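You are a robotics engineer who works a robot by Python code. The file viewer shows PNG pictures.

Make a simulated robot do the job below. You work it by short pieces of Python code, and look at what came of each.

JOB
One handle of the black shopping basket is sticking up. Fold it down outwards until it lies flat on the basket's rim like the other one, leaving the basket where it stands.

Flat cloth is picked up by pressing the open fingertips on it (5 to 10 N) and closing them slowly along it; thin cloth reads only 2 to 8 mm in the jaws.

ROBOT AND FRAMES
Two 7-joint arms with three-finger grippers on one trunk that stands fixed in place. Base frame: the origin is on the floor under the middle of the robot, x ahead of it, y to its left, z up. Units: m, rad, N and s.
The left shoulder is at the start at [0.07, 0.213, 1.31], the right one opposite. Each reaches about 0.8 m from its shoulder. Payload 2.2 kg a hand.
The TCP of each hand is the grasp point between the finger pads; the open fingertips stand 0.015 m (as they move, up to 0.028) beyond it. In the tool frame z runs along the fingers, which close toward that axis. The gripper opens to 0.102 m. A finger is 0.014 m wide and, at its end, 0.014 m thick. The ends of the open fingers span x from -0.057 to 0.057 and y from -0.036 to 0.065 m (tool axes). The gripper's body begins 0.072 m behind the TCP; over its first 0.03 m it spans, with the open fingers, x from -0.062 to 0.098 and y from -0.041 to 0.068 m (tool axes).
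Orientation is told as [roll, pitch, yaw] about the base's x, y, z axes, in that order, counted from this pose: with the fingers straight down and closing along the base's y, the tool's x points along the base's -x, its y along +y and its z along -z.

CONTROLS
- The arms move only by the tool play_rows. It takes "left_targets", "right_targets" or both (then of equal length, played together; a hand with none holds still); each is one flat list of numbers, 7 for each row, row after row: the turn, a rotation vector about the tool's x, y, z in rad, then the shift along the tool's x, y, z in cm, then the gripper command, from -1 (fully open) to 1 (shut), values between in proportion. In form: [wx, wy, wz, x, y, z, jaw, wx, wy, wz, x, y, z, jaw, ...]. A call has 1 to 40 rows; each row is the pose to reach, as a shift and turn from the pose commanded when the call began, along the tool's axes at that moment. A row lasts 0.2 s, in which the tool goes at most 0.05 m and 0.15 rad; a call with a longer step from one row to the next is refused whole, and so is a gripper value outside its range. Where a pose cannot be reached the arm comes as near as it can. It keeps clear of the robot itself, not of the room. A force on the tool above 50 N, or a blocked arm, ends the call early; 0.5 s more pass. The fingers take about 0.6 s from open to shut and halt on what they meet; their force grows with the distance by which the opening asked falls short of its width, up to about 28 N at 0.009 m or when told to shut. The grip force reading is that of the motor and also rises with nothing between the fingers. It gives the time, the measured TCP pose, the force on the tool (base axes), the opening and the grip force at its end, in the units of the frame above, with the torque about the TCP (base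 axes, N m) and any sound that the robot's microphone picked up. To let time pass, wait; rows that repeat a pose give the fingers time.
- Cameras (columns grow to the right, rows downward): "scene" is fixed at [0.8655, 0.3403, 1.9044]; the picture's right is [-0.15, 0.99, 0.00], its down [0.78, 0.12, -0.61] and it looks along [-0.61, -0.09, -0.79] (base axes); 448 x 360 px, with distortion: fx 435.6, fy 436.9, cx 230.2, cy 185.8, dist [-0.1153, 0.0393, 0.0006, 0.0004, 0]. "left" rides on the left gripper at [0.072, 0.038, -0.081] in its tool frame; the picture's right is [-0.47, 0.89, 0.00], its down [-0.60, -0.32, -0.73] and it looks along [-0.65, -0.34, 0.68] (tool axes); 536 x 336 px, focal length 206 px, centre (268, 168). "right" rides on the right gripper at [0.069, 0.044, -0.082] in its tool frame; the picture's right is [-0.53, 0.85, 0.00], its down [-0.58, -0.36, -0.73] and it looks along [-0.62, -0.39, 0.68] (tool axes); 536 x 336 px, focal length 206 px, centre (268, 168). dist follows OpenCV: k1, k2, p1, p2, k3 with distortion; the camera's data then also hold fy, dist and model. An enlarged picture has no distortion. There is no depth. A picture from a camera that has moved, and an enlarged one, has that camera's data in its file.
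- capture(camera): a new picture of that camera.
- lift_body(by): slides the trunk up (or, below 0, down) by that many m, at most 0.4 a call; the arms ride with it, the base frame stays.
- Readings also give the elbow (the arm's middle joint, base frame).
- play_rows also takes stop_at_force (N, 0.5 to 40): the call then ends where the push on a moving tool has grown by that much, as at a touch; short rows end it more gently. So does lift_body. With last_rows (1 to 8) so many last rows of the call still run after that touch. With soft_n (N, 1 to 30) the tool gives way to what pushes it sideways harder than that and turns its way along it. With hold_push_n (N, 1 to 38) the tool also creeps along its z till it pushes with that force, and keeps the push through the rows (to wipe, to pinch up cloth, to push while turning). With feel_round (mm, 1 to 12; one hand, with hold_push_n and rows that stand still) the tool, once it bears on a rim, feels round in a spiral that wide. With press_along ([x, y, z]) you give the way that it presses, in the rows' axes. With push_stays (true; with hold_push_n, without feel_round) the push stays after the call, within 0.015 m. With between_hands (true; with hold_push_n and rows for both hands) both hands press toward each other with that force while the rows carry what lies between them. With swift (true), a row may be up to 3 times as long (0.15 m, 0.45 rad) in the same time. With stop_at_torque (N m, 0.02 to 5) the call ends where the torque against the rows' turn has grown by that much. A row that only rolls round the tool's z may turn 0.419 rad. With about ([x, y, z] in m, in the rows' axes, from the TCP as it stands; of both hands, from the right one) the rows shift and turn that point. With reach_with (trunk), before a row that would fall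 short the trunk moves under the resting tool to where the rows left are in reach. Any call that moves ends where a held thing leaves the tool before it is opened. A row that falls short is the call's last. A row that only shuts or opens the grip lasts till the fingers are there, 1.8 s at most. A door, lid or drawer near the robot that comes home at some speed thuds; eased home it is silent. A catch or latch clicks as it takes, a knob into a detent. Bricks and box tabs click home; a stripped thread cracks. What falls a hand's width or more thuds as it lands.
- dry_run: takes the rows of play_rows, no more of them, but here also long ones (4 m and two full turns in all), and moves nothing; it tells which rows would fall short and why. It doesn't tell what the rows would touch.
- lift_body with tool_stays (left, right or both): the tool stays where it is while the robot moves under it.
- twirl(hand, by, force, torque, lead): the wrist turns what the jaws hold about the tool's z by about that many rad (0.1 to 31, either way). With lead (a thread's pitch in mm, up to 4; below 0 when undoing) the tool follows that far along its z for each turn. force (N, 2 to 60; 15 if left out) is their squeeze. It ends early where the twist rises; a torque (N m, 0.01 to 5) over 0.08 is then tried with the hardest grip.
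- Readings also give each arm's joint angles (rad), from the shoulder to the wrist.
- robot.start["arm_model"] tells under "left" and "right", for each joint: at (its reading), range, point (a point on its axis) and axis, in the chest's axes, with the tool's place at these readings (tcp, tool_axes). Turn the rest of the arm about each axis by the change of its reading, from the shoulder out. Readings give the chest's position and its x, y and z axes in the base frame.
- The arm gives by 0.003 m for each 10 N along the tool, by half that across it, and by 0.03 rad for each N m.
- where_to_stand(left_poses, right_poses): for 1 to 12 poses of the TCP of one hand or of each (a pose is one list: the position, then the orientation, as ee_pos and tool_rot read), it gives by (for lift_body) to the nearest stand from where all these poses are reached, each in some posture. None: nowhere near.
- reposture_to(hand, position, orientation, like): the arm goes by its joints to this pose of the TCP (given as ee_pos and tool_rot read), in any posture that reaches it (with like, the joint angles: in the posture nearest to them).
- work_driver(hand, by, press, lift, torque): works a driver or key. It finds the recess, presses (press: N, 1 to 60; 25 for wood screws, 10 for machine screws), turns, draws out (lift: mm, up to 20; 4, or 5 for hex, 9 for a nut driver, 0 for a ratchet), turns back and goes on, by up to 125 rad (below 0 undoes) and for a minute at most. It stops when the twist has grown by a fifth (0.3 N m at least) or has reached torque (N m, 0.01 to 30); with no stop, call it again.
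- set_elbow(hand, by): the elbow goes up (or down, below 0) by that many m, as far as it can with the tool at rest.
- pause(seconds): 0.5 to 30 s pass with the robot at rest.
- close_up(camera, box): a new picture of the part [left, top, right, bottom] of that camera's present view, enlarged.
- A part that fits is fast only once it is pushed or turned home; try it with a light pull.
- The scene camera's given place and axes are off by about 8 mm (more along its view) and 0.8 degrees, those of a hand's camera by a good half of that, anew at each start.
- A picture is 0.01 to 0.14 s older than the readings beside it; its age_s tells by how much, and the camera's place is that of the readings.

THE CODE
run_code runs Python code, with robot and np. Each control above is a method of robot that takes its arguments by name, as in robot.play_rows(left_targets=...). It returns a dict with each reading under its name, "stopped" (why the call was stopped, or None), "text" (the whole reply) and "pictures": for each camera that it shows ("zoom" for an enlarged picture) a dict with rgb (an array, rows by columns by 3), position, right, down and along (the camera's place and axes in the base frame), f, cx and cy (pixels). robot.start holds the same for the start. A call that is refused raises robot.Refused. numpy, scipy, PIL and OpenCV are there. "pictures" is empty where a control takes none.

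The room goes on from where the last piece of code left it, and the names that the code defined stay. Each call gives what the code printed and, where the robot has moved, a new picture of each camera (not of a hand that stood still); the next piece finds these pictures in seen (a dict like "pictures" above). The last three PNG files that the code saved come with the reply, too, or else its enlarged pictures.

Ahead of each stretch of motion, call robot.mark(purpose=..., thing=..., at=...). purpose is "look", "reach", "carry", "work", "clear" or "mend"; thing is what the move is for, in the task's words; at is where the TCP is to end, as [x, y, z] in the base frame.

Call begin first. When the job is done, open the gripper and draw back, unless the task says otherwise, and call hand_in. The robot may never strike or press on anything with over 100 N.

Request:
begin()

```text
The code runs in /workdir/runs/start0.
time_s: 0.0
left_ee_pos: [0.2834, 0.3646, 1.4675]
left_tool_rot: [0.0, 0.0, 0.001]
left_ft_force: [-0.1, -0.3, -0.5]
left_moment: [-0.01, 0.03, 0.02]
left_grip_width: 0.1
left_grasp_force: 0.0
left_joint angles: [0.227, 2.412, 0.314, 1.557, 2.491, -2.011, 0.246]
left_elbow: [0.0473, 0.4096, 1.5402]
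right_ee_pos: [0.2863, 0.0081, 1.4397]
right_tool_rot: [0.001, -0.002, -0.001]
right_ft_force: [0.5, 0.2, 0.3]
right_moment: [0.02, 0.01, -0.01]
right_grip_width: 0.0997
right_grasp_force: 0.2
right_joint angles: [2.512, 0.225, -1.482, 1.518, -0.635, 1.845, -1.663]
right_elbow: [0.2447, -0.2515, 1.5544]
trunk travel left (down, up): [-0.848, 0.092]
chest position: [-0.0002, 0.0, 1.3093]
chest axes: [[1.0, 0.0, 0.0], [0.0, 1.0, 0.0], [0.0, 0.0, 1.0]]
at 0 s; pictures: scene, right, left
```

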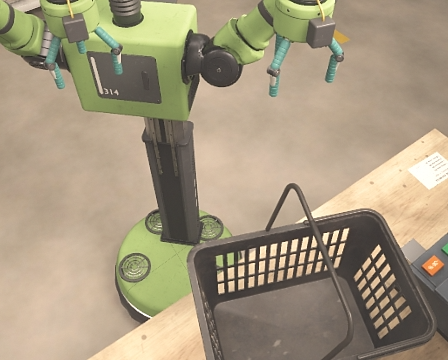

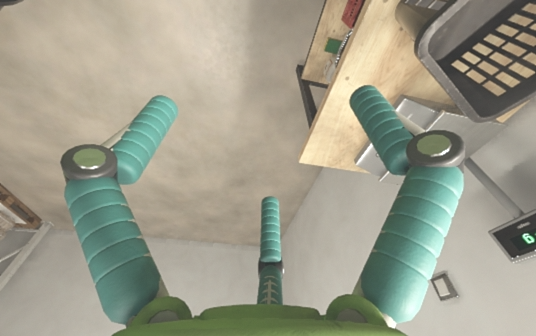

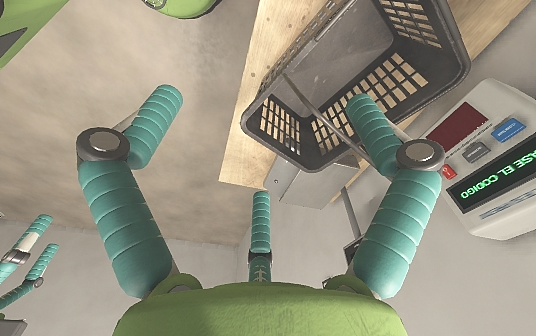

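```python
from PIL import Image
import json
print(robot.start.keys())
print(robot.start['text'])
for k,p in robot.start['pictures'].items():
    print(k,{a:(b if a!='rgb' else b.shape) for a,b in p.items()})
print(robot.start['arm_model'])
z=robot.close_up(camera='scene',box=[170,150,448,360])
p=z['pictures']['zoom'];print({a:(b if a!='rgb' else b.shape) for a,b in p.items()})
zs=p
z=robot.close_up(camera='left',box=[220,0,500,190])
p=z['pictures']['zoom'];print({a:(b if a!='rgb' else b.shape) for a,b in p.items()})
zl=p
```

```text
dict_keys(['stopped', 'text', 'time_s', 'left_ee_pos', 'left_tool_rot', 'left_ft_force', 'left_moment', 'left_grip_width', 'left_grasp_force', 'left_joint angles', 'left_elbow', 'right_ee_pos', 'right_tool_rot', 'right_ft_force', 'right_moment', 'right_grip_width', 'right_grasp_force', 'right_joint angles', 'right_elbow', 'trunk travel left (down, up)', 'chest position', 'chest axes', 'pictures', 'arm_model'])
time_s: 0.0
left_ee_pos: [0.2834, 0.3646, 1.4675]
left_tool_rot: [0.0, 0.0, 0.001]
left_ft_force: [-0.1, -0.3, -0.5]
left_moment: [-0.01, 0.03, 0.02]
left_grip_width: 0.1
left_grasp_force: 0.0
left_joint angles: [0.227, 2.412, 0.314, 1.557, 2.491, -2.011, 0.246]
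left_elbow: [0.0473, 0.4096, 1.5402]
right_ee_pos: [0.2863, 0.0081, 1.4397]
right_tool_rot: [0.001, -0.002, -0.001]
right_ft_force: [0.5, 0.2, 0.3]
right_moment: [0.02, 0.01, -0.01]
right_grip_width: 0.0997
right_grasp_force: 0.2
right_joint angles: [2.512, 0.225, -1.482, 1.518, -0.635, 1.845, -1.663]
right_elbow: [0.2447, -0.2515, 1.5544]
trunk travel left (down, up): [-0.848, 0.092]
chest position: [-0.0002, 0.0, 1.3093]
chest axes: [[1.0, 0.0, 0.0], [0.0, 1.0, 0.0], [0.0, 0.0, 1.0]]
scene {'position': array([0.8655, 0.3403, 1.9044]), 'right': array([-0.1533,  0.9882,  0.    ]), 'down': array([ 0.7794,  0.1209, -0.6147]), 'along': array([-0.6075, -0.0943, -0.7887]), 'f': 435.6, 'cx': 230.2, 'cy': 185.8, 'fy': 436.9, 'dist': array([-0.1153,  0.0393,  0.0006,  0.0004,  0.    ]), 'model': 'radial', 'age_s': 0.081, 'rgb': (360, 448, 3)}
right {'position': array([0.2176, 0.0515, 1.5196]), 'right': array([0.5354, 0.8447, 0.0022]), 'down': array([ 0.5756, -0.3668,  0.7309]), 'along': array([ 0.6182, -0.39  , -0.6825]), 'f': 206.5, 'cx': 268.0, 'cy': 168.0, 'age_s': 0.039, 'rgb': (336, 536, 3)}
left {'position': array([0.2106, 0.4019, 1.5474]), 'right': array([ 4.655e-01,  8.850e-01, -4.000e-04]), 'down': array([ 0.6029, -0.3168,  0.7322]), 'along': array([ 0.6478, -0.3411, -0.6812]), 'f': 206.5, 'cx': 268.0, 'cy': 168.0, 'age_s': 0.047, 'rgb': (336, 536, 3)}
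{'left': {'at': [0.22759, 2.41135, 0.31451, 1.55718, 2.49076, -2.0101, 0.24696], 'range': [[-1.15192, 2.96706], [-0.40143, 2.56563], [-2.56563, 2.56563], [0.03491, 2.51327], [-2.86234, 2.86234], [-2.00713, 2.00713], [-3.00197, 3.00197]], 'point': [[0.07, 0.1462, 0.0], [0.07, 0.2133, 0.0], [0.0548, 0.2736, 0.0657], [0.0446, 0.4079, 0.2308], [0.1176, 0.4074, 0.2894], [0.2837, 0.3655, 0.37], [0.2838, 0.3655, 0.315]], 'axis': [[0.0, -1.0, 0.0], [0.9742, 0.0, 0.2256], [0.168, -0.6671, -0.7258], [0.4444, 0.7085, -0.5482], [-0.8775, 0.2213, -0.4254], [-0.2445, -0.9697, 0.0], [-0.0001, 0.0, 1.0]], 'slides': [False, False, False, False, False, False, False], 'tcp': [0.2838, 0.3655, 0.1565], 'tool_axes': [[-1.0, 0.0001, -0.0001], [0.0001, 1.0, 0.0], [0.0001, 0.0, -1.0]]}, 'right': {'at': [2.51188, 0.2255, -1.48231, 1.51879, -0.63582, 1.84446, -1.66312], 'range': [[-1.15192, 2.96706], [-0.40143, 2.56563], [-2.56563, 2.56563], [0.03491, 2.51327], [-2.86234, 2.86234], [-2.00713, 2.00713], [-3.00197, 3.00197]], 'point': [[0.07, -0.1462, 0.0], [0.07, -0.2133, 0.0], [0.1219, -0.2335, 0.0713], [0.2448, -0.2528, 0.2443], [0.2692, -0.1753, 0.2908], [0.2861, 0.006, 0.3424], [0.2862, 0.0062, 0.2874]], 'axis': [[0.0, -1.0, 0.0], [0.8082, 0.0, -0.5889], [0.574, -0.2236, 0.7878], [-0.8167, -0.0861, 0.5706], [0.0895, 0.958, 0.2726], [-0.9956, 0.0933, -0.001], [0.0012, 0.0023, -1.0]], 'slides': [False, False, False, False, False, False, False], 'tcp': [0.2864, 0.0065, 0.1289], 'tool_axes': [[-1.0, 0.0012, -0.0012], [0.0012, 1.0, 0.0023], [0.0012, 0.0023, -1.0]]}}
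{'position': array([0.8655, 0.3403, 1.9044]), 'right': array([-0.1533,  0.9882,  0.    ]), 'down': array([ 0.7794,  0.1209, -0.6147]), 'along': array([-0.6075, -0.0943, -0.7887]), 'f': 675.8, 'cx': 95.2, 'cy': 67.0, 'age_s': 0.081, 'rgb': (358, 448, 3)}
{'position': array([0.2106, 0.4019, 1.5474]), 'right': array([ 4.655e-01,  8.850e-01, -4.000e-04]), 'down': array([ 0.6029, -0.3168,  0.7322]), 'along': array([ 0.6478, -0.3411, -0.6812]), 'f': 365.1, 'cx': 105.3, 'cy': 297.1, 'age_s': 0.047, 'rgb': (336, 536, 3)}
at 0 s; pictures: 002_zoom.png, 003_zoom.png
```

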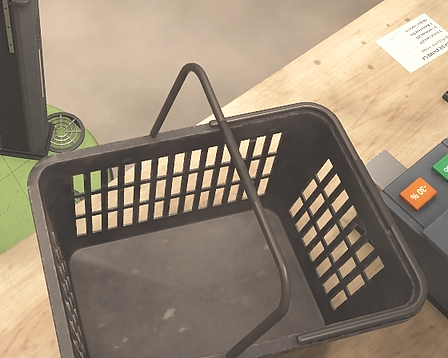

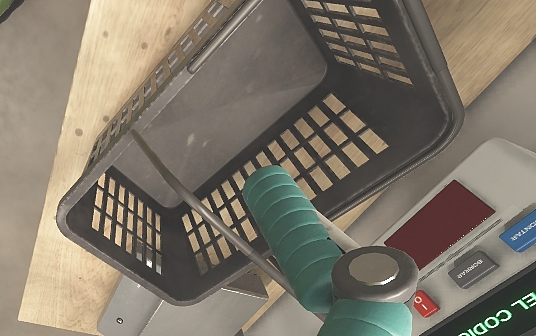

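```python
import cv2
def show(p,name,s=2):
    im=Image.fromarray(p['rgb']);im=im.resize((im.width*s,im.height*s),Image.LANCZOS);im.save(name)
def cu(cam,box,name,s=2):
    p=robot.close_up(camera=cam,box=box)['pictures']['zoom'];show(p,name,s);print(name,p['f'],p['cx'],p['cy'],p['rgb'].shape);return p
s1=cu('scene',[180,170,330,290],'a.png')
s2=cu('scene',[298,240,448,360],'b.png')
s3=cu('scene',[280,175,430,295],'c.png')
```

```text
a.png 1287.4 149.6 47.2 (358, 448, 3)
b.png 1225.1 -191.5 -152.1 (358, 448, 3)
c.png 1251.2 -143.3 34.0 (358, 448, 3)
at 0 s; pictures: a.png, b.png, c.png
```

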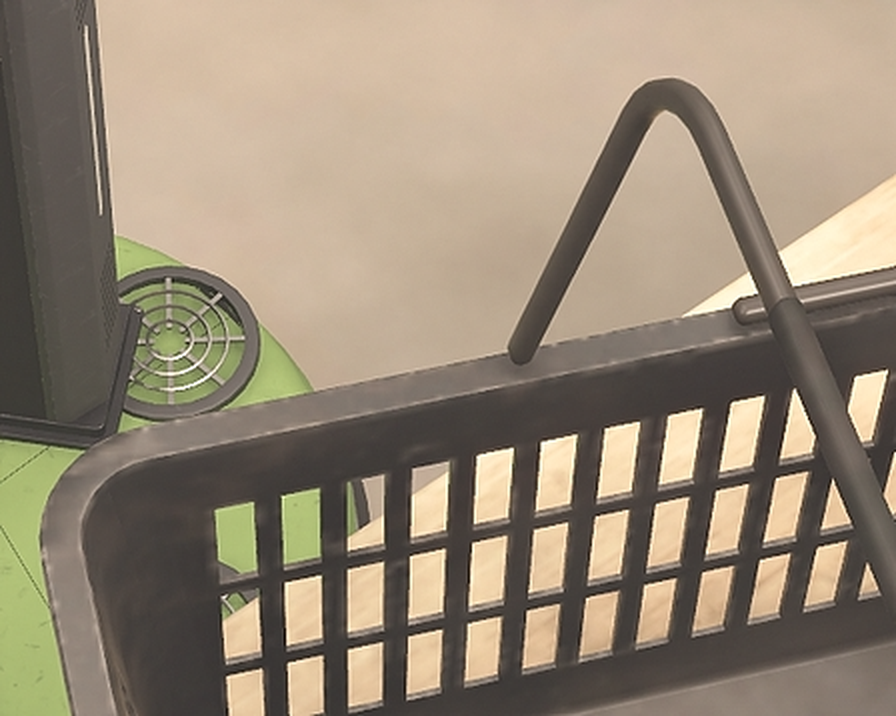

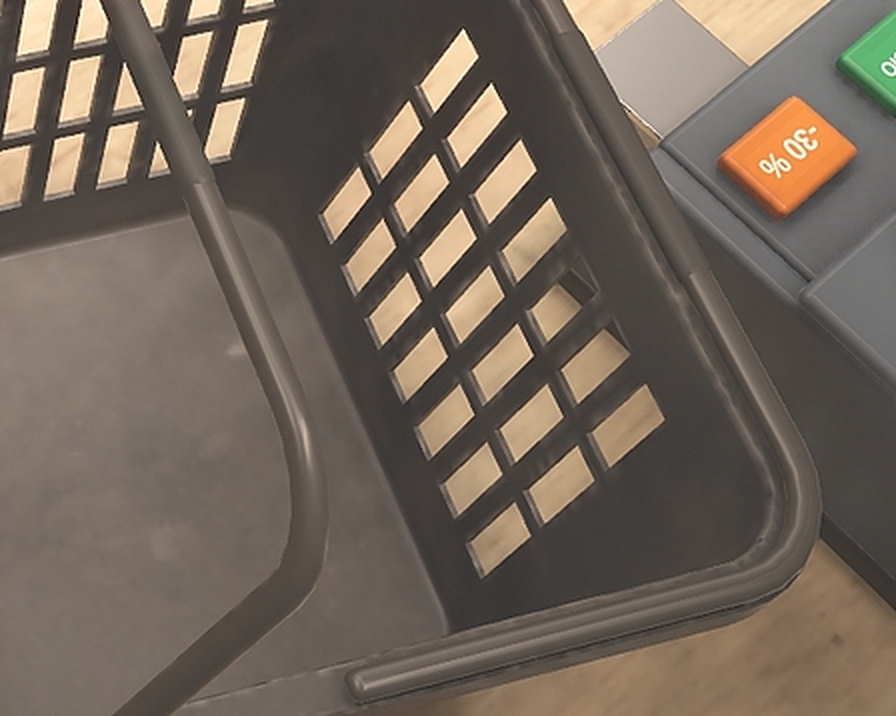

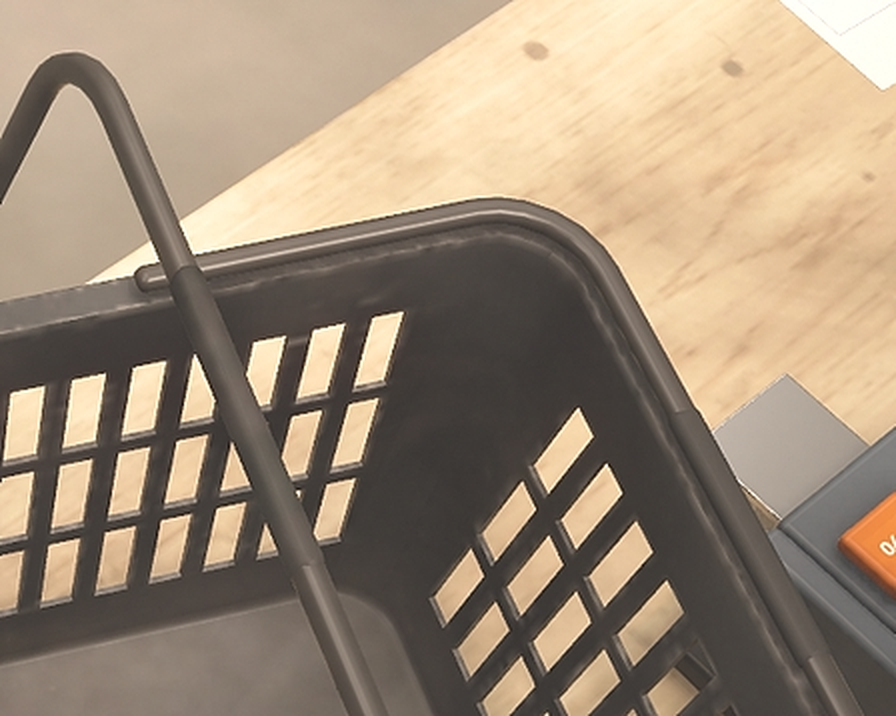

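```python
l1=cu('left',[230,55,400,185],'a.png')
l2=cu('left',[300,0,490,120],'b.png')
r1=cu('right',[380,0,536,130],'c.png')
```

```text
a.png 533.7 146.5 292.1 (336, 536, 3)
b.png 578.1 -87.6 470.4 (336, 536, 3)
c.png 533.7 -156.7 434.2 (336, 536, 3)
at 0 s; pictures: a.png, b.png, c.png
```

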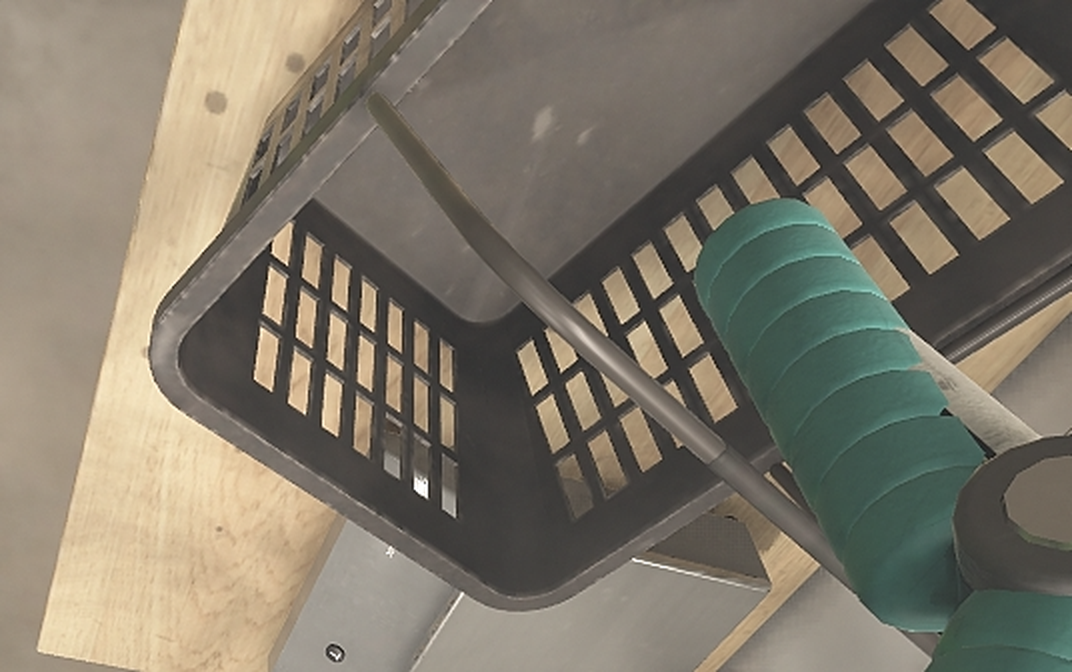

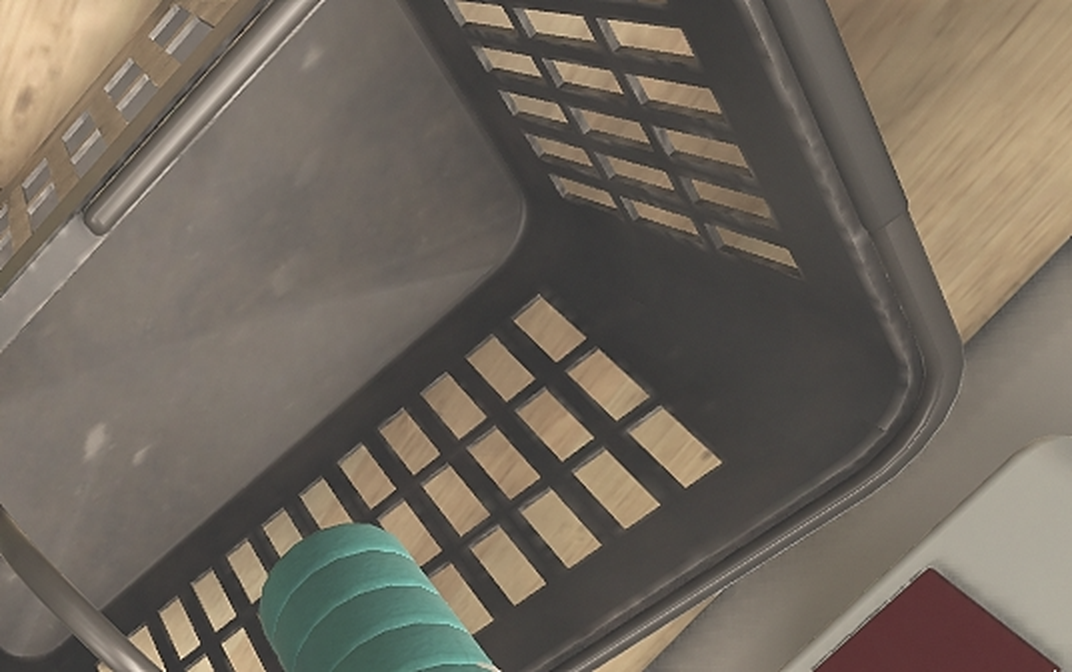

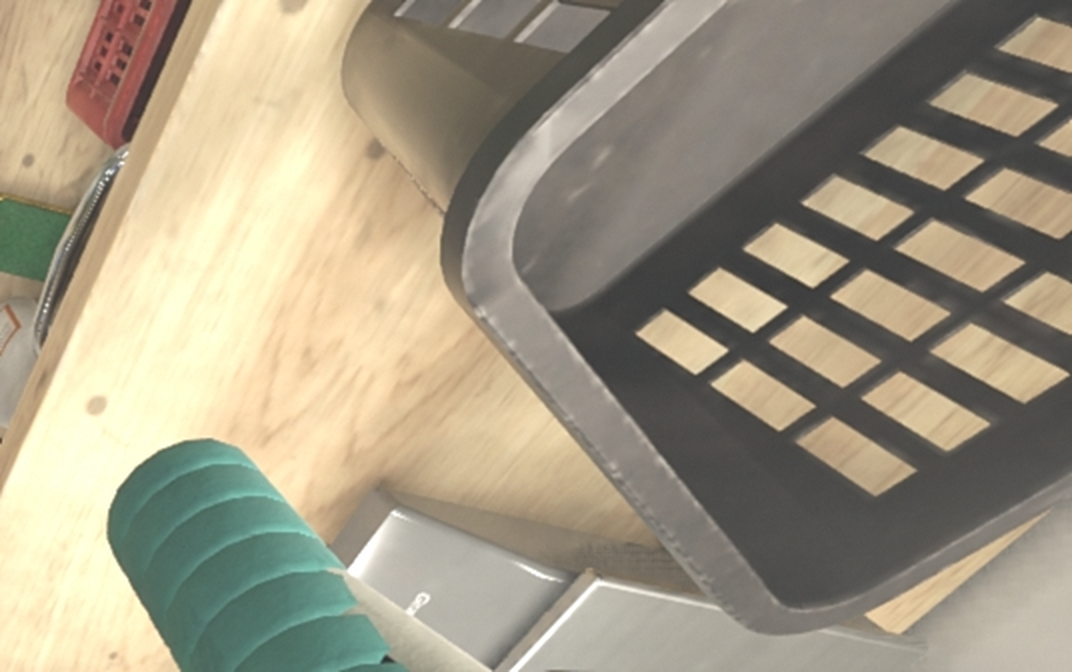

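```python
def ray(p,u,v,s=2):
    u=(u+0.5)/s-0.5;v=(v+0.5)/s-0.5
    if 'dist' in p:
        K=np.array([[p['f'],0,p['cx']],[0,p['fy'],p['cy']],[0,0,1]])
        x,y=cv2.undistortPoints(np.array([[[u,v]]],float),K,p['dist'])[0,0]
    else: x,y=(u-p['cx'])/p['f'],(v-p['cy'])/p['f']
    d=p['along']+x*p['right']+y*p['down'];return np.array(p['position']),d/np.linalg.norm(d)
def tri(*rs):
    A=sum(np.eye(3)-np.outer(d,d) for o,d in rs);b=sum((np.eye(3)-np.outer(d,d))@o for o,d in rs)
    X=np.linalg.solve(A,b);return X,[round(float(np.linalg.norm(np.cross(X-o,d))),4) for o,d in rs]
def onz(r,z):
    o,d=r;return o+d*(z-o[2])/d[2]
def proj(p,X,s=2):
    q=np.array(X)-p['position'];z=q@p['along']
    return np.array([(p['cx']+p['f']*(q@p['right'])/z+.5)*s-.5,(p['cy']+p['f']*(q@p['down'])/z+.5)*s-.5]).T
np.set_printoptions(precision=4,suppress=True)
print('hinge up near',tri(ray(s1,520,355),ray(l1,378,103)))
print('hinge flat near',tri(ray(s1,744,311),ray(l2,99,218)))
print('flat sleeve far',tri(ray(s2,697,275),ray(l2,890,222)))
print('up sleeve near',tri(ray(s1,785,302),ray(l1,715,452)))
print('slot corner far end top',tri(ray(s2,664,420),ray(l2,802,277)))
print('corner near -y',tri(ray(s1,85,475),ray(l1,165,360),ray(r1,490,260)))
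for z in (1.10,1.12,1.14,1.16):
  print(z,[onz(r,z) for r in (ray(s1,520,355),ray(s1,744,311),ray(s2,360,686),ray(s2,697,275),ray(s3,685,412))])
```

```text
hinge up near (array([0.3775, 0.3462, 1.1372]), [0.0037, 0.0037])
hinge flat near (array([0.3471, 0.4224, 1.1383]), [0.0034, 0.0034])
flat sleeve far (array([0.4629, 0.6433, 1.1384]), [0.0001, 0.0001])
up sleeve near (array([0.4521, 0.4154, 1.3006]), [0.0018, 0.0018])
slot corner far end top (array([0.496 , 0.6437, 1.0946]), [0.0, 0.0])
corner near -y (array([0.4485, 0.2074, 1.1376]), [0.0055, 0.0101, 0.0085])
1.1 [array([0.3532, 0.3426, 1.1   ]), array([0.3212, 0.423 , 1.1   ]), array([0.6024, 0.5373, 1.1   ]), array([0.4426, 0.6587, 1.1   ]), array([0.3495, 0.622 , 1.1   ])]
1.12 [array([0.3659, 0.3426, 1.12  ]), array([0.3348, 0.4209, 1.12  ]), array([0.609 , 0.5324, 1.12  ]), array([0.4531, 0.6508, 1.12  ]), array([0.3624, 0.615 , 1.12  ])]
1.14 [array([0.3786, 0.3425, 1.14  ]), array([0.3483, 0.4189, 1.14  ]), array([0.6155, 0.5275, 1.14  ]), array([0.4636, 0.6429, 1.14  ]), array([0.3752, 0.608 , 1.14  ])]
1.16 [array([0.3914, 0.3425, 1.16  ]), array([0.3618, 0.4168, 1.16  ]), array([0.6221, 0.5226, 1.16  ]), array([0.4742, 0.6349, 1.16  ]), array([0.388, 0.601, 1.16 ])]
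at 0 s; pictures: none, as the robot has not moved
```

```python
s4=cu('scene',[245,0,375,105],'a.png')
s5=cu('scene',[170,240,320,360],'b.png')
l3=cu('left',[0,200,110,320],'c.png')
```

```text
a.png 1410.7 -42.4 620.2 (358, 448, 3)
b.png 1265.4 179.9 -157.4 (358, 448, 3)
c.png 578.1 750.4 -89.6 (336, 536, 3)
at 0 s; pictures: a.png, b.png, c.png
```

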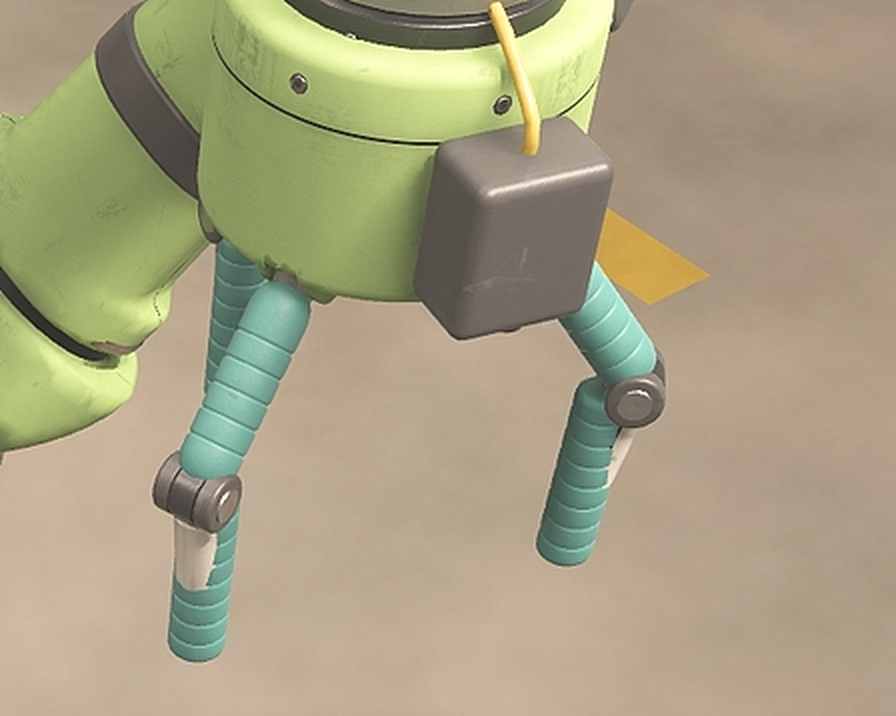

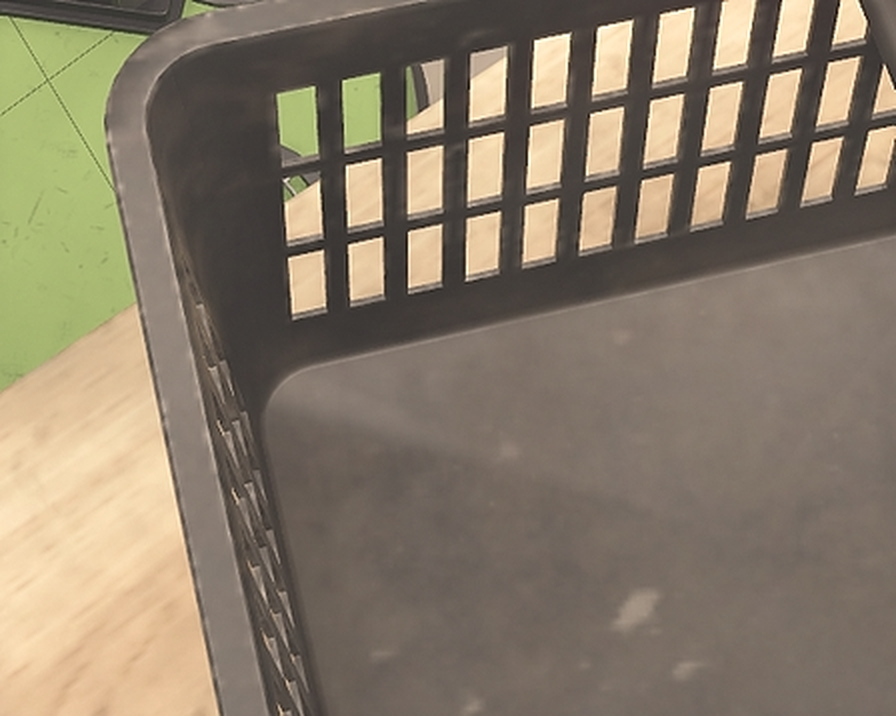

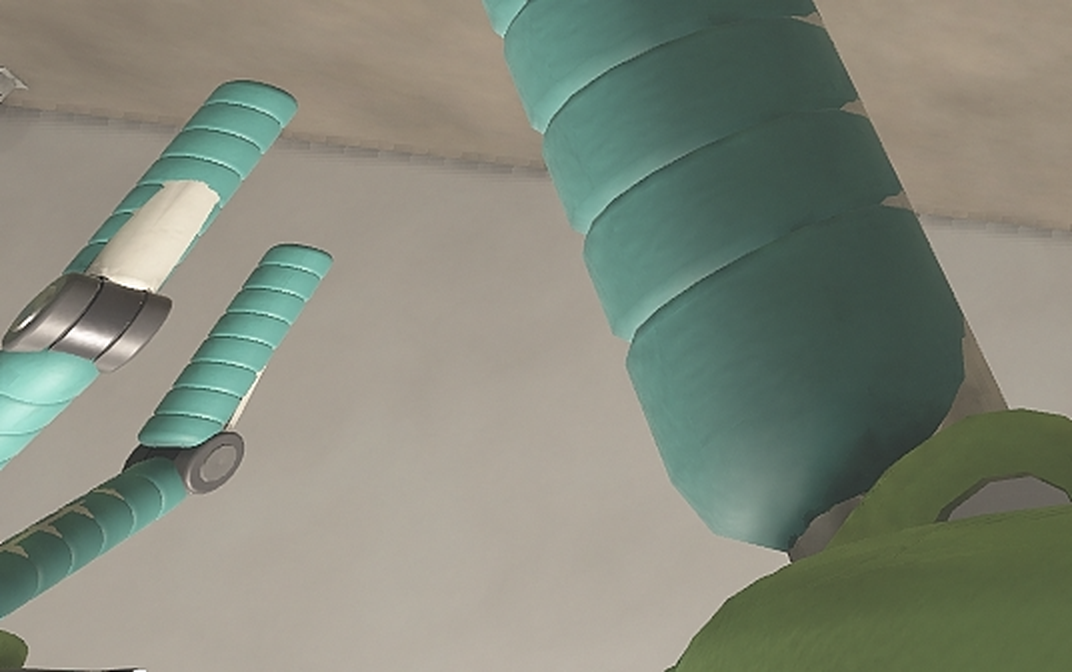

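```python
from scipy.spatial.transform import Rotation as Rot, Slerp
from scipy.optimize import least_squares
R0=np.diag([-1.,1,-1])
def RR(rpy): return Rot.from_euler('xyz',rpy).as_matrix()@R0
def rows(p0,Rm0,poses):
    out=[]
    for p,Rm,j in poses:
        out+=list(Rot.from_matrix(Rm0.T@Rm).as_rotvec())+list(100*Rm0.T@(p-p0))+[float(j)]
    return [float(x) for x in out]
def jaw(w): return 1-2*w/0.102
M=dict(H=np.array([0.512,0.398,1.138]),psi=0.385,R=0.166,th0=np.radians(-12.5))
def axes(M):
    s,c=np.sin(M['psi']),np.cos(M['psi']);return np.array([c,s,0]),np.array([s,-c,0]),np.array([0,0,1.])
def bar(M,th,a=0):
    ax,out,up=axes(M);return M['H']+a*ax+M['R']*(np.sin(th)*out+np.cos(th)*up)
def tipz(w):
    r=w/2+0.007;L=0.056;return 0.028-L+np.sqrt(L*L-(r-0.022)**2)
def pose(M,th,al,w,d,a=-0.03,yoff=None,rb=0.005):
    Rm=RR([al,0,M['psi']])
    y=w/2-rb if yoff is None else yoff
    return bar(M,th,a)-Rm@np.array([0,y,tipz(w)-d]),Rm,jaw(w)
st=robot.start
p0=np.array(st['left_ee_pos']);Rm0=RR(st['left_tool_rot'])
D=np.radians
for a in (-0.03,-0.06):
  ps=[pose(M,M['th0'],0,0.06,-0.04,a,yoff=0.009),pose(M,M['th0'],0,0.05,0.018,a,yoff=0.009)]
  for t in np.linspace(0,1,10): ps.append(pose(M,M['th0']+t*(D(75)-M['th0']),t*D(45),0.032,0.016,a))
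  ps.append(pose(M,D(90),D(45),0.066,0.01,a))
  print(ps[0][0],ps[-1][0])
  print(robot.dry_run(left_targets=rows(p0,Rm0,ps))['text'])
# free rim end, metal box
for uv in ((120,190),(217,710),(163,190),(265,710)):
    X=onz(ray(s5,*uv),1.134);print(uv,X,[(X-M['H'])@e for e in axes(M)])
print('box',tri(ray(r1,590,572),ray(l1,500,530)),tri(ray(r1,418,603),ray(l1,391,551)))
print('knot',tri(ray(r1,375,150),ray(l1,148,352)))
for f in ([0,0.057,0.015],[-0.0494,-0.0285,0.015]): print(proj(s4,p0+Rm0@np.array(f)))
```

```text
[0.4741 0.4117 1.366 ] [0.558  0.2047 1.1288]
left hand would fall short: row 8, 9, 10, 11, 12, 13 (row 8: joint 2, 6 at its end (1 is at the shoulder); short by 0.02 m and 0.07 rad; another posture of the arm reaches the last pose; with reach_with the robot looks for a place from which the rows are in reach)
[0.4463 0.4004 1.366 ] [0.5302 0.1934 1.1288]
left hand would fall short: row 8, 9, 10, 11, 12, 13 (row 8: joint 2, 6 at its end (1 is at the shoulder); short by 0.007 m and 0.017 rad; another posture of the arm reaches the last pose; with reach_with the robot looks for a place from which the rows are in reach)
(120, 190) [0.4955 0.2016 1.134 ] [np.float64(-0.08906547196190792), np.float64(0.17581341217345925), np.float64(-0.0040000000000000036)]
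(217, 710) [0.6551 0.2651 1.134 ] [np.float64(0.08268039052241369), np.float64(0.17694156907197947), np.float64(-0.0040000000000000036)]
(163, 190) [0.4933 0.2158 1.134 ] [np.float64(-0.08577507840311649), np.float64(0.16182958812288462), np.float64(-0.0040000000000000036)]
(265, 710) [0.6529 0.279  1.134 ] [np.float64(0.08590624592055539), np.float64(0.1632320253671901), np.float64(-0.0040000000000000036)]
box (array([0.7261, 0.29  , 1.0248]), [0.001, 0.001]) (array([0.7108, 0.2147, 1.0181]), [0.0031, 0.0031])
knot (array([0.4357, 0.1965, 1.1034]), [0.0125, 0.0125])
[596.8831 573.6319]
[237.3023 669.1457]
at 0 s; pictures: scene
```

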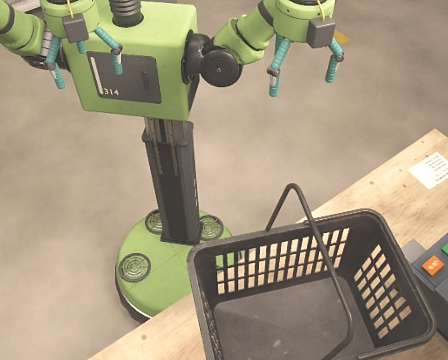

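```python
def ori(M,al,be,sp=0):
    return RR([al,0,M['psi']])@Rot.from_euler('y',-be).as_matrix()@Rot.from_euler('z',sp).as_matrix()
def pose(M,th,al,w,d,a=-0.03,be=0,yoff=None,rb=0.005):
    Rm=ori(M,al,be)
    y=w/2-rb if yoff is None else yoff
    return bar(M,th,a)-Rm@np.array([0,y,tipz(w)-d]),Rm,jaw(w)
print(ori(M,0,D(20))[:,2])
for a,be,al in ((-0.03,10,45),(-0.03,15,45),(-0.03,20,45),(-0.03,20,55),(-0.03,25,55),(0,20,45),(0,25,50)):
  ps=[pose(M,M['th0'],0,0.06,-0.04,a,D(be),yoff=0.009),pose(M,M['th0'],0,0.05,0.018,a,D(be),yoff=0.009)]
  for t in np.linspace(0,1,10): ps.append(pose(M,M['th0']+t*(D(75)-M['th0']),t*D(al),0.032,0.016,a,D(be)))
  ps.append(pose(M,D(90),D(al),0.08,0.01,a,D(be)))
  print(a,be,al,robot.dry_run(left_targets=rows(p0,Rm0,ps))['text'])
s6=cu('scene',[25,0,155,105],'a.png')
```

```text
[ 0.317   0.1284 -0.9397]
-0.03 10 45 left hand would fall short: row 9, 10, 11, 12, 13 (row 9: joint 1, 2, 6 at its end (1 is at the shoulder); short by 0.024 m and 0.07 rad; another posture of the arm reaches the last pose; with reach_with the robot looks for a place from which the rows are in reach)
-0.03 15 45 left hand would fall short: row 9, 10, 11, 12, 13 (row 9: joint 1, 2, 6 at its end (1 is at the shoulder); short by 0.011 m and 0.035 rad; another posture of the arm reaches the last pose; with reach_with the robot looks for a place from which the rows are in reach)
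-0.03 20 45 left hand would fall short: row 10, 11, 12, 13 (row 10: joint 1, 2, 6 at its end (1 is at the shoulder); short by 0.03 m and 0.087 rad; another posture of the arm reaches the last pose; with reach_with the robot looks for a place from which the rows are in reach)
-0.03 20 55 left hand would fall short: row 9, 10, 11, 12, 13 (row 9: joint 1, 2, 6 at its end (1 is at the shoulder); short by 0.019 m and 0.07 rad; another posture of the arm reaches the last pose; with reach_with the robot looks for a place from which the rows are in reach)
-0.03 25 55 left hand would fall short: row 9, 10, 11, 12, 13 (row 9: joint 1, 2, 6 at its end (1 is at the shoulder); short by 0.01 m and 0.035 rad; another posture of the arm reaches the last pose; with reach_with the robot looks for a place from which the rows are in reach)
0 20 45 left hand would fall short: row 9, 10, 11, 12, 13 (row 9: joint 1, 2 at its end (1 is at the shoulder); short by 0.013 m and 0.035 rad; another posture of the arm reaches the last pose; with reach_with the robot looks for a place from which the rows are in reach)
0 25 50 left hand would fall short: row 9, 10, 11, 12, 13 (row 9: joint 1, 2 at its end (1 is at the shoulder); short by 0.01 m and 0.035 rad; another posture of the arm reaches the last pose; with reach_with the robot looks for a place from which the rows are in reach)
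a.png 1385.5 686.0 616.6 (358, 448, 3)
at 0 s; pictures: scene, a.png
```

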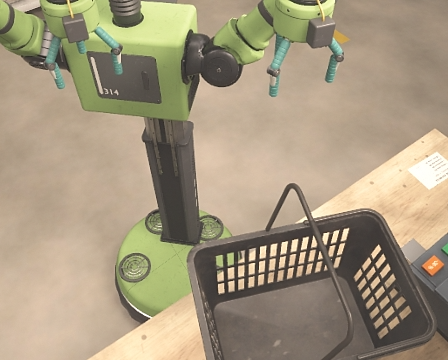

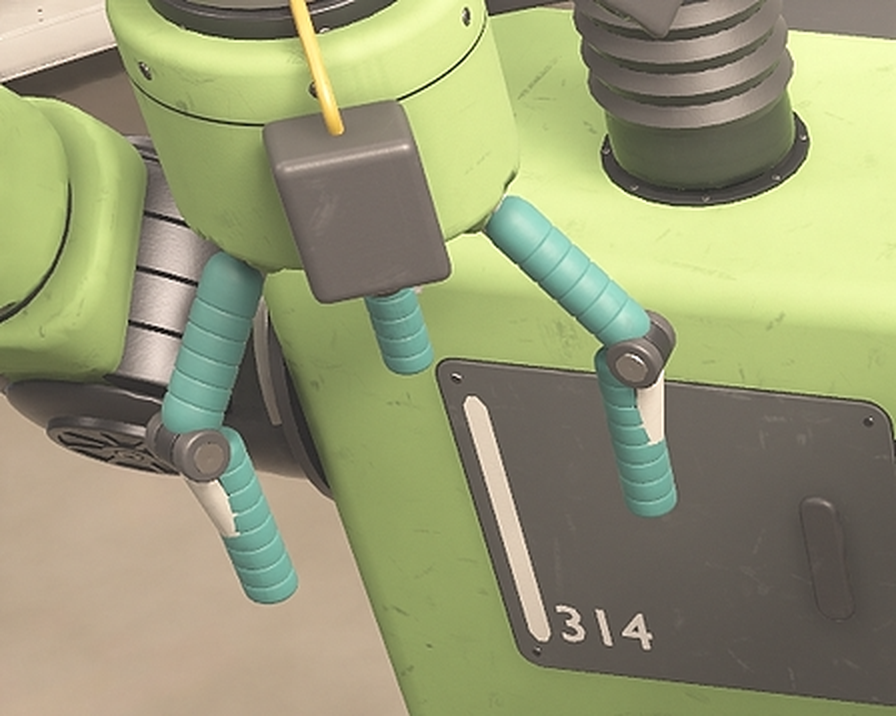

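```python
am=robot.start['arm_model']['left'];chest=np.array(st['chest position'])
AX=np.array(am['axis'],float);AX/=np.linalg.norm(AX,axis=1)[:,None];PT=np.array(am['point']);Q0=np.array(am['at']);RG=np.array(am['range'])
def fk(q,ch=None):
    ch=chest if ch is None else ch
    Rm=np.eye(3);t=np.zeros(3);pts=[]
    for i in range(7):
        pts.append(Rm@PT[i]+t+ch)
        Ri=Rot.from_rotvec(AX[i]*(q[i]-Q0[i])).as_matrix()
        t=t+Rm@(PT[i]-Ri@PT[i]);Rm=Rm@Ri
    return Rm@np.array(am['tcp'])+t+ch,Rm@np.array(am['tool_axes']).T,pts
def ik(p,Rm,q0,w=0.003,mg=0.0):
    def f(q):
        a,b,_=fk(q);return np.r_[(a-p)*3,Rot.from_matrix(b@Rm.T).as_rotvec(),w*(q-q0)]
    r=least_squares(f,np.clip(q0,RG[:,0]+mg+1e-3,RG[:,1]-mg-1e-3),bounds=(RG[:,0]+mg,RG[:,1]-mg))
    return r.x,np.linalg.norm(r.fun[:6])
def path(a,be,al,M=M):
  ps=[pose(M,M['th0'],0,0.06,-0.04,a,D(be),yoff=0.009),pose(M,M['th0'],0,0.05,0.018,a,D(be),yoff=0.009)]
  for t in np.linspace(0,1,10): ps.append(pose(M,M['th0']+t*(D(75)-M['th0']),t*D(al),0.032,0.016,a,D(be)))
  ps.append(pose(M,D(90),D(al),0.07,0.01,a,D(be)));return ps
rng=np.random.default_rng(0)
for a,be,al in ((-0.03,0,45),(-0.03,10,45)):
  ps=path(a,be,al);sols=[]
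  for k in range(25):
    q,e=ik(ps[-1][0],ps[-1][1],rng.uniform(RG[:,0],RG[:,1]),mg=0.05)
    if e<2e-3 and all(np.abs(q-s).max()>0.35 for s in sols): sols.append(q)
  print(a,be,al)
  for q in sols:
    qq=q.copy();es=[]
    for P in ps[::-1]:
        qq,e=ik(P[0],P[1],qq,mg=0.05);es.append(e)
    dev=[];tl=[]
    for t in np.linspace(0,1,11):
        x,Rx,_=fk(Q0+t*(qq-Q0));dev.append(np.linalg.norm(x-(p0+t*(ps[0][0]-p0))));tl.append(x[2])
    print(' end',q.round(2),'elbow',fk(q)[2][3].round(2),'\n  start',qq.round(2),'elbow',fk(qq)[2][3].round(2),'err',round(max(es),4),'dev',round(max(dev),3),'minz',round(min(tl),3))
```

```text
-0.03 0 45
 end [ 1.7  -0.   -2.18  0.68 -1.46  1.96 -2.23] elbow [0.37 0.19 1.33] 
  start [ 2.44  0.86 -2.11  1.09 -1.16  1.96 -2.6 ] elbow [0.22 0.43 1.46] err 0.0 dev 0.378 minz 1.354
 end [ 1.7  -0.   -2.18  0.68  1.68 -1.96  0.92] elbow [0.37 0.19 1.33] 
  start [ 2.44  0.86 -2.11  1.1   1.98 -1.96  0.55] elbow [0.22 0.43 1.46] err 0.0 dev 0.184 minz 1.258
-0.03 10 45
 end [ 1.71  0.14 -2.    1.02  1.45 -1.96  1.09] elbow [0.37 0.23 1.34] 
  start [ 2.37  1.04 -1.81  1.39  1.77 -1.95  0.72] elbow [0.2  0.46 1.43] err 0.0 dev 0.177 minz 1.281
 end [ 1.77  0.1  -2.14  1.02 -1.57  1.88 -2.05] elbow [0.37 0.22 1.35] 
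  start [ 2.38  1.04 -1.84  1.39 -1.36  1.94 -2.43] elbow [0.2  0.46 1.43] err 0.0 dev 0.357 minz 1.365
 end [ 1.88  0.02 -2.4   1.02  1.82 -1.74  1.08] elbow [0.36 0.2  1.38] 
  start [ 2.63  0.97 -2.23  1.39  1.94 -1.79  0.67] elbow [0.18 0.45 1.46] err 0.0 dev 0.174 minz 1.268
at 0 s; pictures: none, as the robot has not moved
```

```python
def ikfix(p,Rm,q0,j,val):
    def f(q):
        a,b,_=fk(q);return np.r_[(a-p)*3,Rot.from_matrix(b@Rm.T).as_rotvec(),q[j]-val]
    r=least_squares(f,np.clip(q0,RG[:,0]+1e-2,RG[:,1]-1e-2),bounds=(RG[:,0],RG[:,1]),max_nfev=60)
    return r.x,np.linalg.norm(r.fun)
def linepath(q1,p1):
    X=np.array([fk(Q0+t*(q1-Q0))[0] for t in np.linspace(0,1,21)])
    u=(p1-p0);t=np.clip((X-p0)@u/(u@u),0,1)
    return X,np.linalg.norm(X-p0-t[:,None]*u,axis=1).max(),np.linalg.norm(np.diff(X,axis=0),axis=1).sum(),np.linalg.norm(u)
res=[]
for be in (0,10,20):
 for al in (-25,-12,0,12):
  P=pose(M,M['th0'],D(al),0.06,-0.05,-0.03,D(be),yoff=0.009)
  for j1 in (0.8,1.2,1.6,2.0,2.3,2.6,2.9):
    q,e=ikfix(P[0],P[1],np.array([j1,1.0,0.5-j1,1.3,1.8,-1.9,0.7]),0,j1)
    if e<1e-3:
        X,dv,L,L0=linepath(q,P[0]);res.append((dv,be,al,q,L,L0,X[:,2].min()-P[0][2],X[10]))
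for r in sorted(res,key=lambda r:r[0]): print(round(r[0],3),r[1],r[2],r[3].round(2),round(r[4],3),round(r[5],3),round(r[6],3),r[7])
```

```text
0.128 20 -25 [ 1.6   1.32 -0.71  1.58  1.7  -1.92  0.8 ] 0.354 0.195 -0.023 [0.2917 0.4968 1.3756]
0.144 20 -25 [ 2.    1.38 -1.21  1.58  1.8  -1.8   0.78] 0.389 0.195 -0.036 [0.2852 0.5047 1.3594]
0.154 20 -25 [ 2.3   1.39 -1.57  1.58  1.85 -1.75  0.76] 0.415 0.195 -0.048 [0.2839 0.5079 1.3446]
0.154 10 -25 [ 2.    1.24 -1.22  1.3   1.83 -1.96  0.67] 0.42 0.205 -0.045 [0.2886 0.5168 1.3541]
0.157 20 -12 [ 2.    1.25 -1.19  1.61  1.65 -1.96  0.82] 0.418 0.194 -0.052 [0.2879 0.5041 1.3436]
0.158 10 -25 [ 2.9   1.11 -2.56  1.3   2.28 -1.62  0.49] 0.499 0.205 -0.086 [0.3294 0.4805 1.2957]
0.161 10 -25 [ 2.3   1.25 -1.64  1.3   1.95 -1.86  0.64] 0.441 0.205 -0.058 [0.292  0.515  1.3368]
0.162 20 -25 [ 2.6   1.38 -1.92  1.58  1.91 -1.69  0.75] 0.44 0.195 -0.06 [0.2872 0.5069 1.3285]
0.164 10 -25 [ 2.6   1.22 -2.06  1.3   2.07 -1.76  0.59] 0.463 0.205 -0.072 [0.3029 0.5065 1.3177]
0.164 20 -12 [ 2.3   1.27 -1.57  1.61  1.73 -1.86  0.8 ] 0.439 0.194 -0.063 [0.2905 0.5031 1.3291]
0.165 20 0 [ 2.9   1.01 -2.47  1.64  1.92 -1.62  0.76] 0.518 0.196 -0.098 [0.3408 0.4549 1.2809]
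0.165 20 -12 [ 2.9   1.18 -2.37  1.61  1.94 -1.63  0.74] 0.487 0.194 -0.085 [0.3195 0.4792 1.2967]
0.166 20 -25 [ 2.9   1.34 -2.29  1.58  1.98 -1.62  0.72] 0.465 0.195 -0.071 [0.2982 0.4992 1.3118]
0.167 0 -25 [ 2.6   0.99 -2.38  0.97  2.36 -1.83  0.35] 0.517 0.216 -0.099 [0.3278 0.4964 1.2903]
0.167 20 -12 [ 2.6   1.25 -1.96  1.61  1.82 -1.76  0.78] 0.461 0.194 -0.075 [0.2994 0.4968 1.3132]
0.17 10 -12 [ 2.6   1.09 -2.1   1.34  1.98 -1.81  0.64] 0.489 0.204 -0.087 [0.3161 0.4947 1.3022]
0.171 10 -12 [ 2.3   1.14 -1.64  1.34  1.82 -1.95  0.69] 0.467 0.204 -0.074 [0.2998 0.5096 1.3214]
0.171 0 -25 [ 2.3   1.08 -1.77  0.97  2.05 -1.98  0.47] 0.483 0.216 -0.076 [0.3043 0.523  1.3195]
0.173 20 0 [ 2.6   1.12 -2.01  1.63  1.75 -1.81  0.81] 0.485 0.196 -0.088 [0.3113 0.4851 1.2971]
0.173 20 0 [ 2.3   1.15 -1.61  1.63  1.64 -1.95  0.83] 0.466 0.196 -0.077 [0.2971 0.4976 1.3126]
0.173 0 -12 [ 2.6   0.87 -2.4   1.01  2.26 -1.84  0.41] 0.547 0.215 -0.115 [0.3415 0.4818 1.2754]
0.175 10 0 [ 2.6   0.97 -2.16  1.37  1.92 -1.84  0.67] 0.517 0.205 -0.101 [0.3292 0.4806 1.2857]
0.178 20 12 [ 2.6   0.99 -2.1   1.66  1.71 -1.85  0.84] 0.512 0.2 -0.1 [0.3238 0.4707 1.2792]
0.179 0 0 [ 2.6   0.74 -2.48  1.05  2.21 -1.84  0.45] 0.582 0.217 -0.131 [0.3554 0.4628 1.258 ]
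0.18 10 12 [ 2.6   0.84 -2.25  1.4   1.88 -1.86  0.7 ] 0.549 0.21 -0.116 [0.343  0.4627 1.2669]
at 0 s; pictures: none, as the robot has not moved
```

```python
def path2(M,a,be,al,w=0.044):
  ps=[pose(M,M['th0'],D(al),0.055,-0.04,a,D(be),yoff=0.009),pose(M,M['th0'],D(al),w,0.018,a,D(be),yoff=0.009)]
  for t in np.linspace(0,1,8): ps.append(pose(M,M['th0']+t*(D(55)-M['th0']),D(al),w,0.012,a,D(be)))
  ps.append(pose(M,D(72),D(al),w,-0.005,a,D(be),yoff=w/2+0.007))
  ps.append(pose(M,D(93),D(al),w,-0.005,a,D(be),yoff=w/2+0.007));return ps
for a,be,al in ((-0.02,0,-15),(-0.02,0,-20),(-0.02,8,-15),(-0.02,8,-20),(-0.03,10,-20),(0.0,10,-20),(0.02,10,-20)):
    ps=path2(M,a,be,al);q=Q0.copy();es=[]
    for P in ps:
        q,e=ik(P[0],P[1],q,mg=0.1);es.append(e)
    print(a,be,al,robot.dry_run(left_targets=rows(p0,Rm0,ps))['text'],round(max(es),4),q.round(2))
l4=cu('left',[130,70,210,130],'a.png');l5=cu('left',[325,80,405,140],'b.png');l6=cu('left',[220,175,300,235],'c.png')
for p,f in ((l4,[0.0494,-0.0285,0.015]),(l5,[0,0.057,0.015]),(l6,[-0.0494,-0.0285,0.015])): print(proj(p,p0+Rm0@np.array(f)))
```

```text
-0.02 0 -15 every row is in reach 0.0 [-1.03  2.46  0.89  1.4   2.22 -1.15  0.85]
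-0.02 0 -20 every row is in reach 0.0 [-0.93  2.46  0.71  1.44  2.4  -1.02  0.73]
-0.02 8 -15 every row is in reach 0.0 [-0.89  2.47  0.73  1.59  2.14 -0.95  0.99]
-0.02 8 -20 every row is in reach 0.0 [-0.81  2.47  0.6   1.62  2.3  -0.82  0.87]
-0.03 10 -20 every row is in reach 0.0 [-0.76  2.47  0.55  1.71  2.24 -0.75  0.95]
0.0 10 -20 every row is in reach 0.0 [-0.86  2.47  0.63  1.56  2.26 -0.82  0.87]
0.02 10 -20 every row is in reach 0.0 [-0.93  2.47  0.71  1.45  2.25 -0.88  0.83]
a.png 1156.3 816.8 548.8 (336, 536, 3)
b.png 1156.3 -275.2 492.8 (336, 536, 3)
c.png 1156.3 312.8 -39.2 (336, 536, 3)
[563.9263 318.0779]
[580.1969 284.4997]
[608.6574 270.3477]
at 0 s; pictures: scene, a.png, b.png, c.png
```

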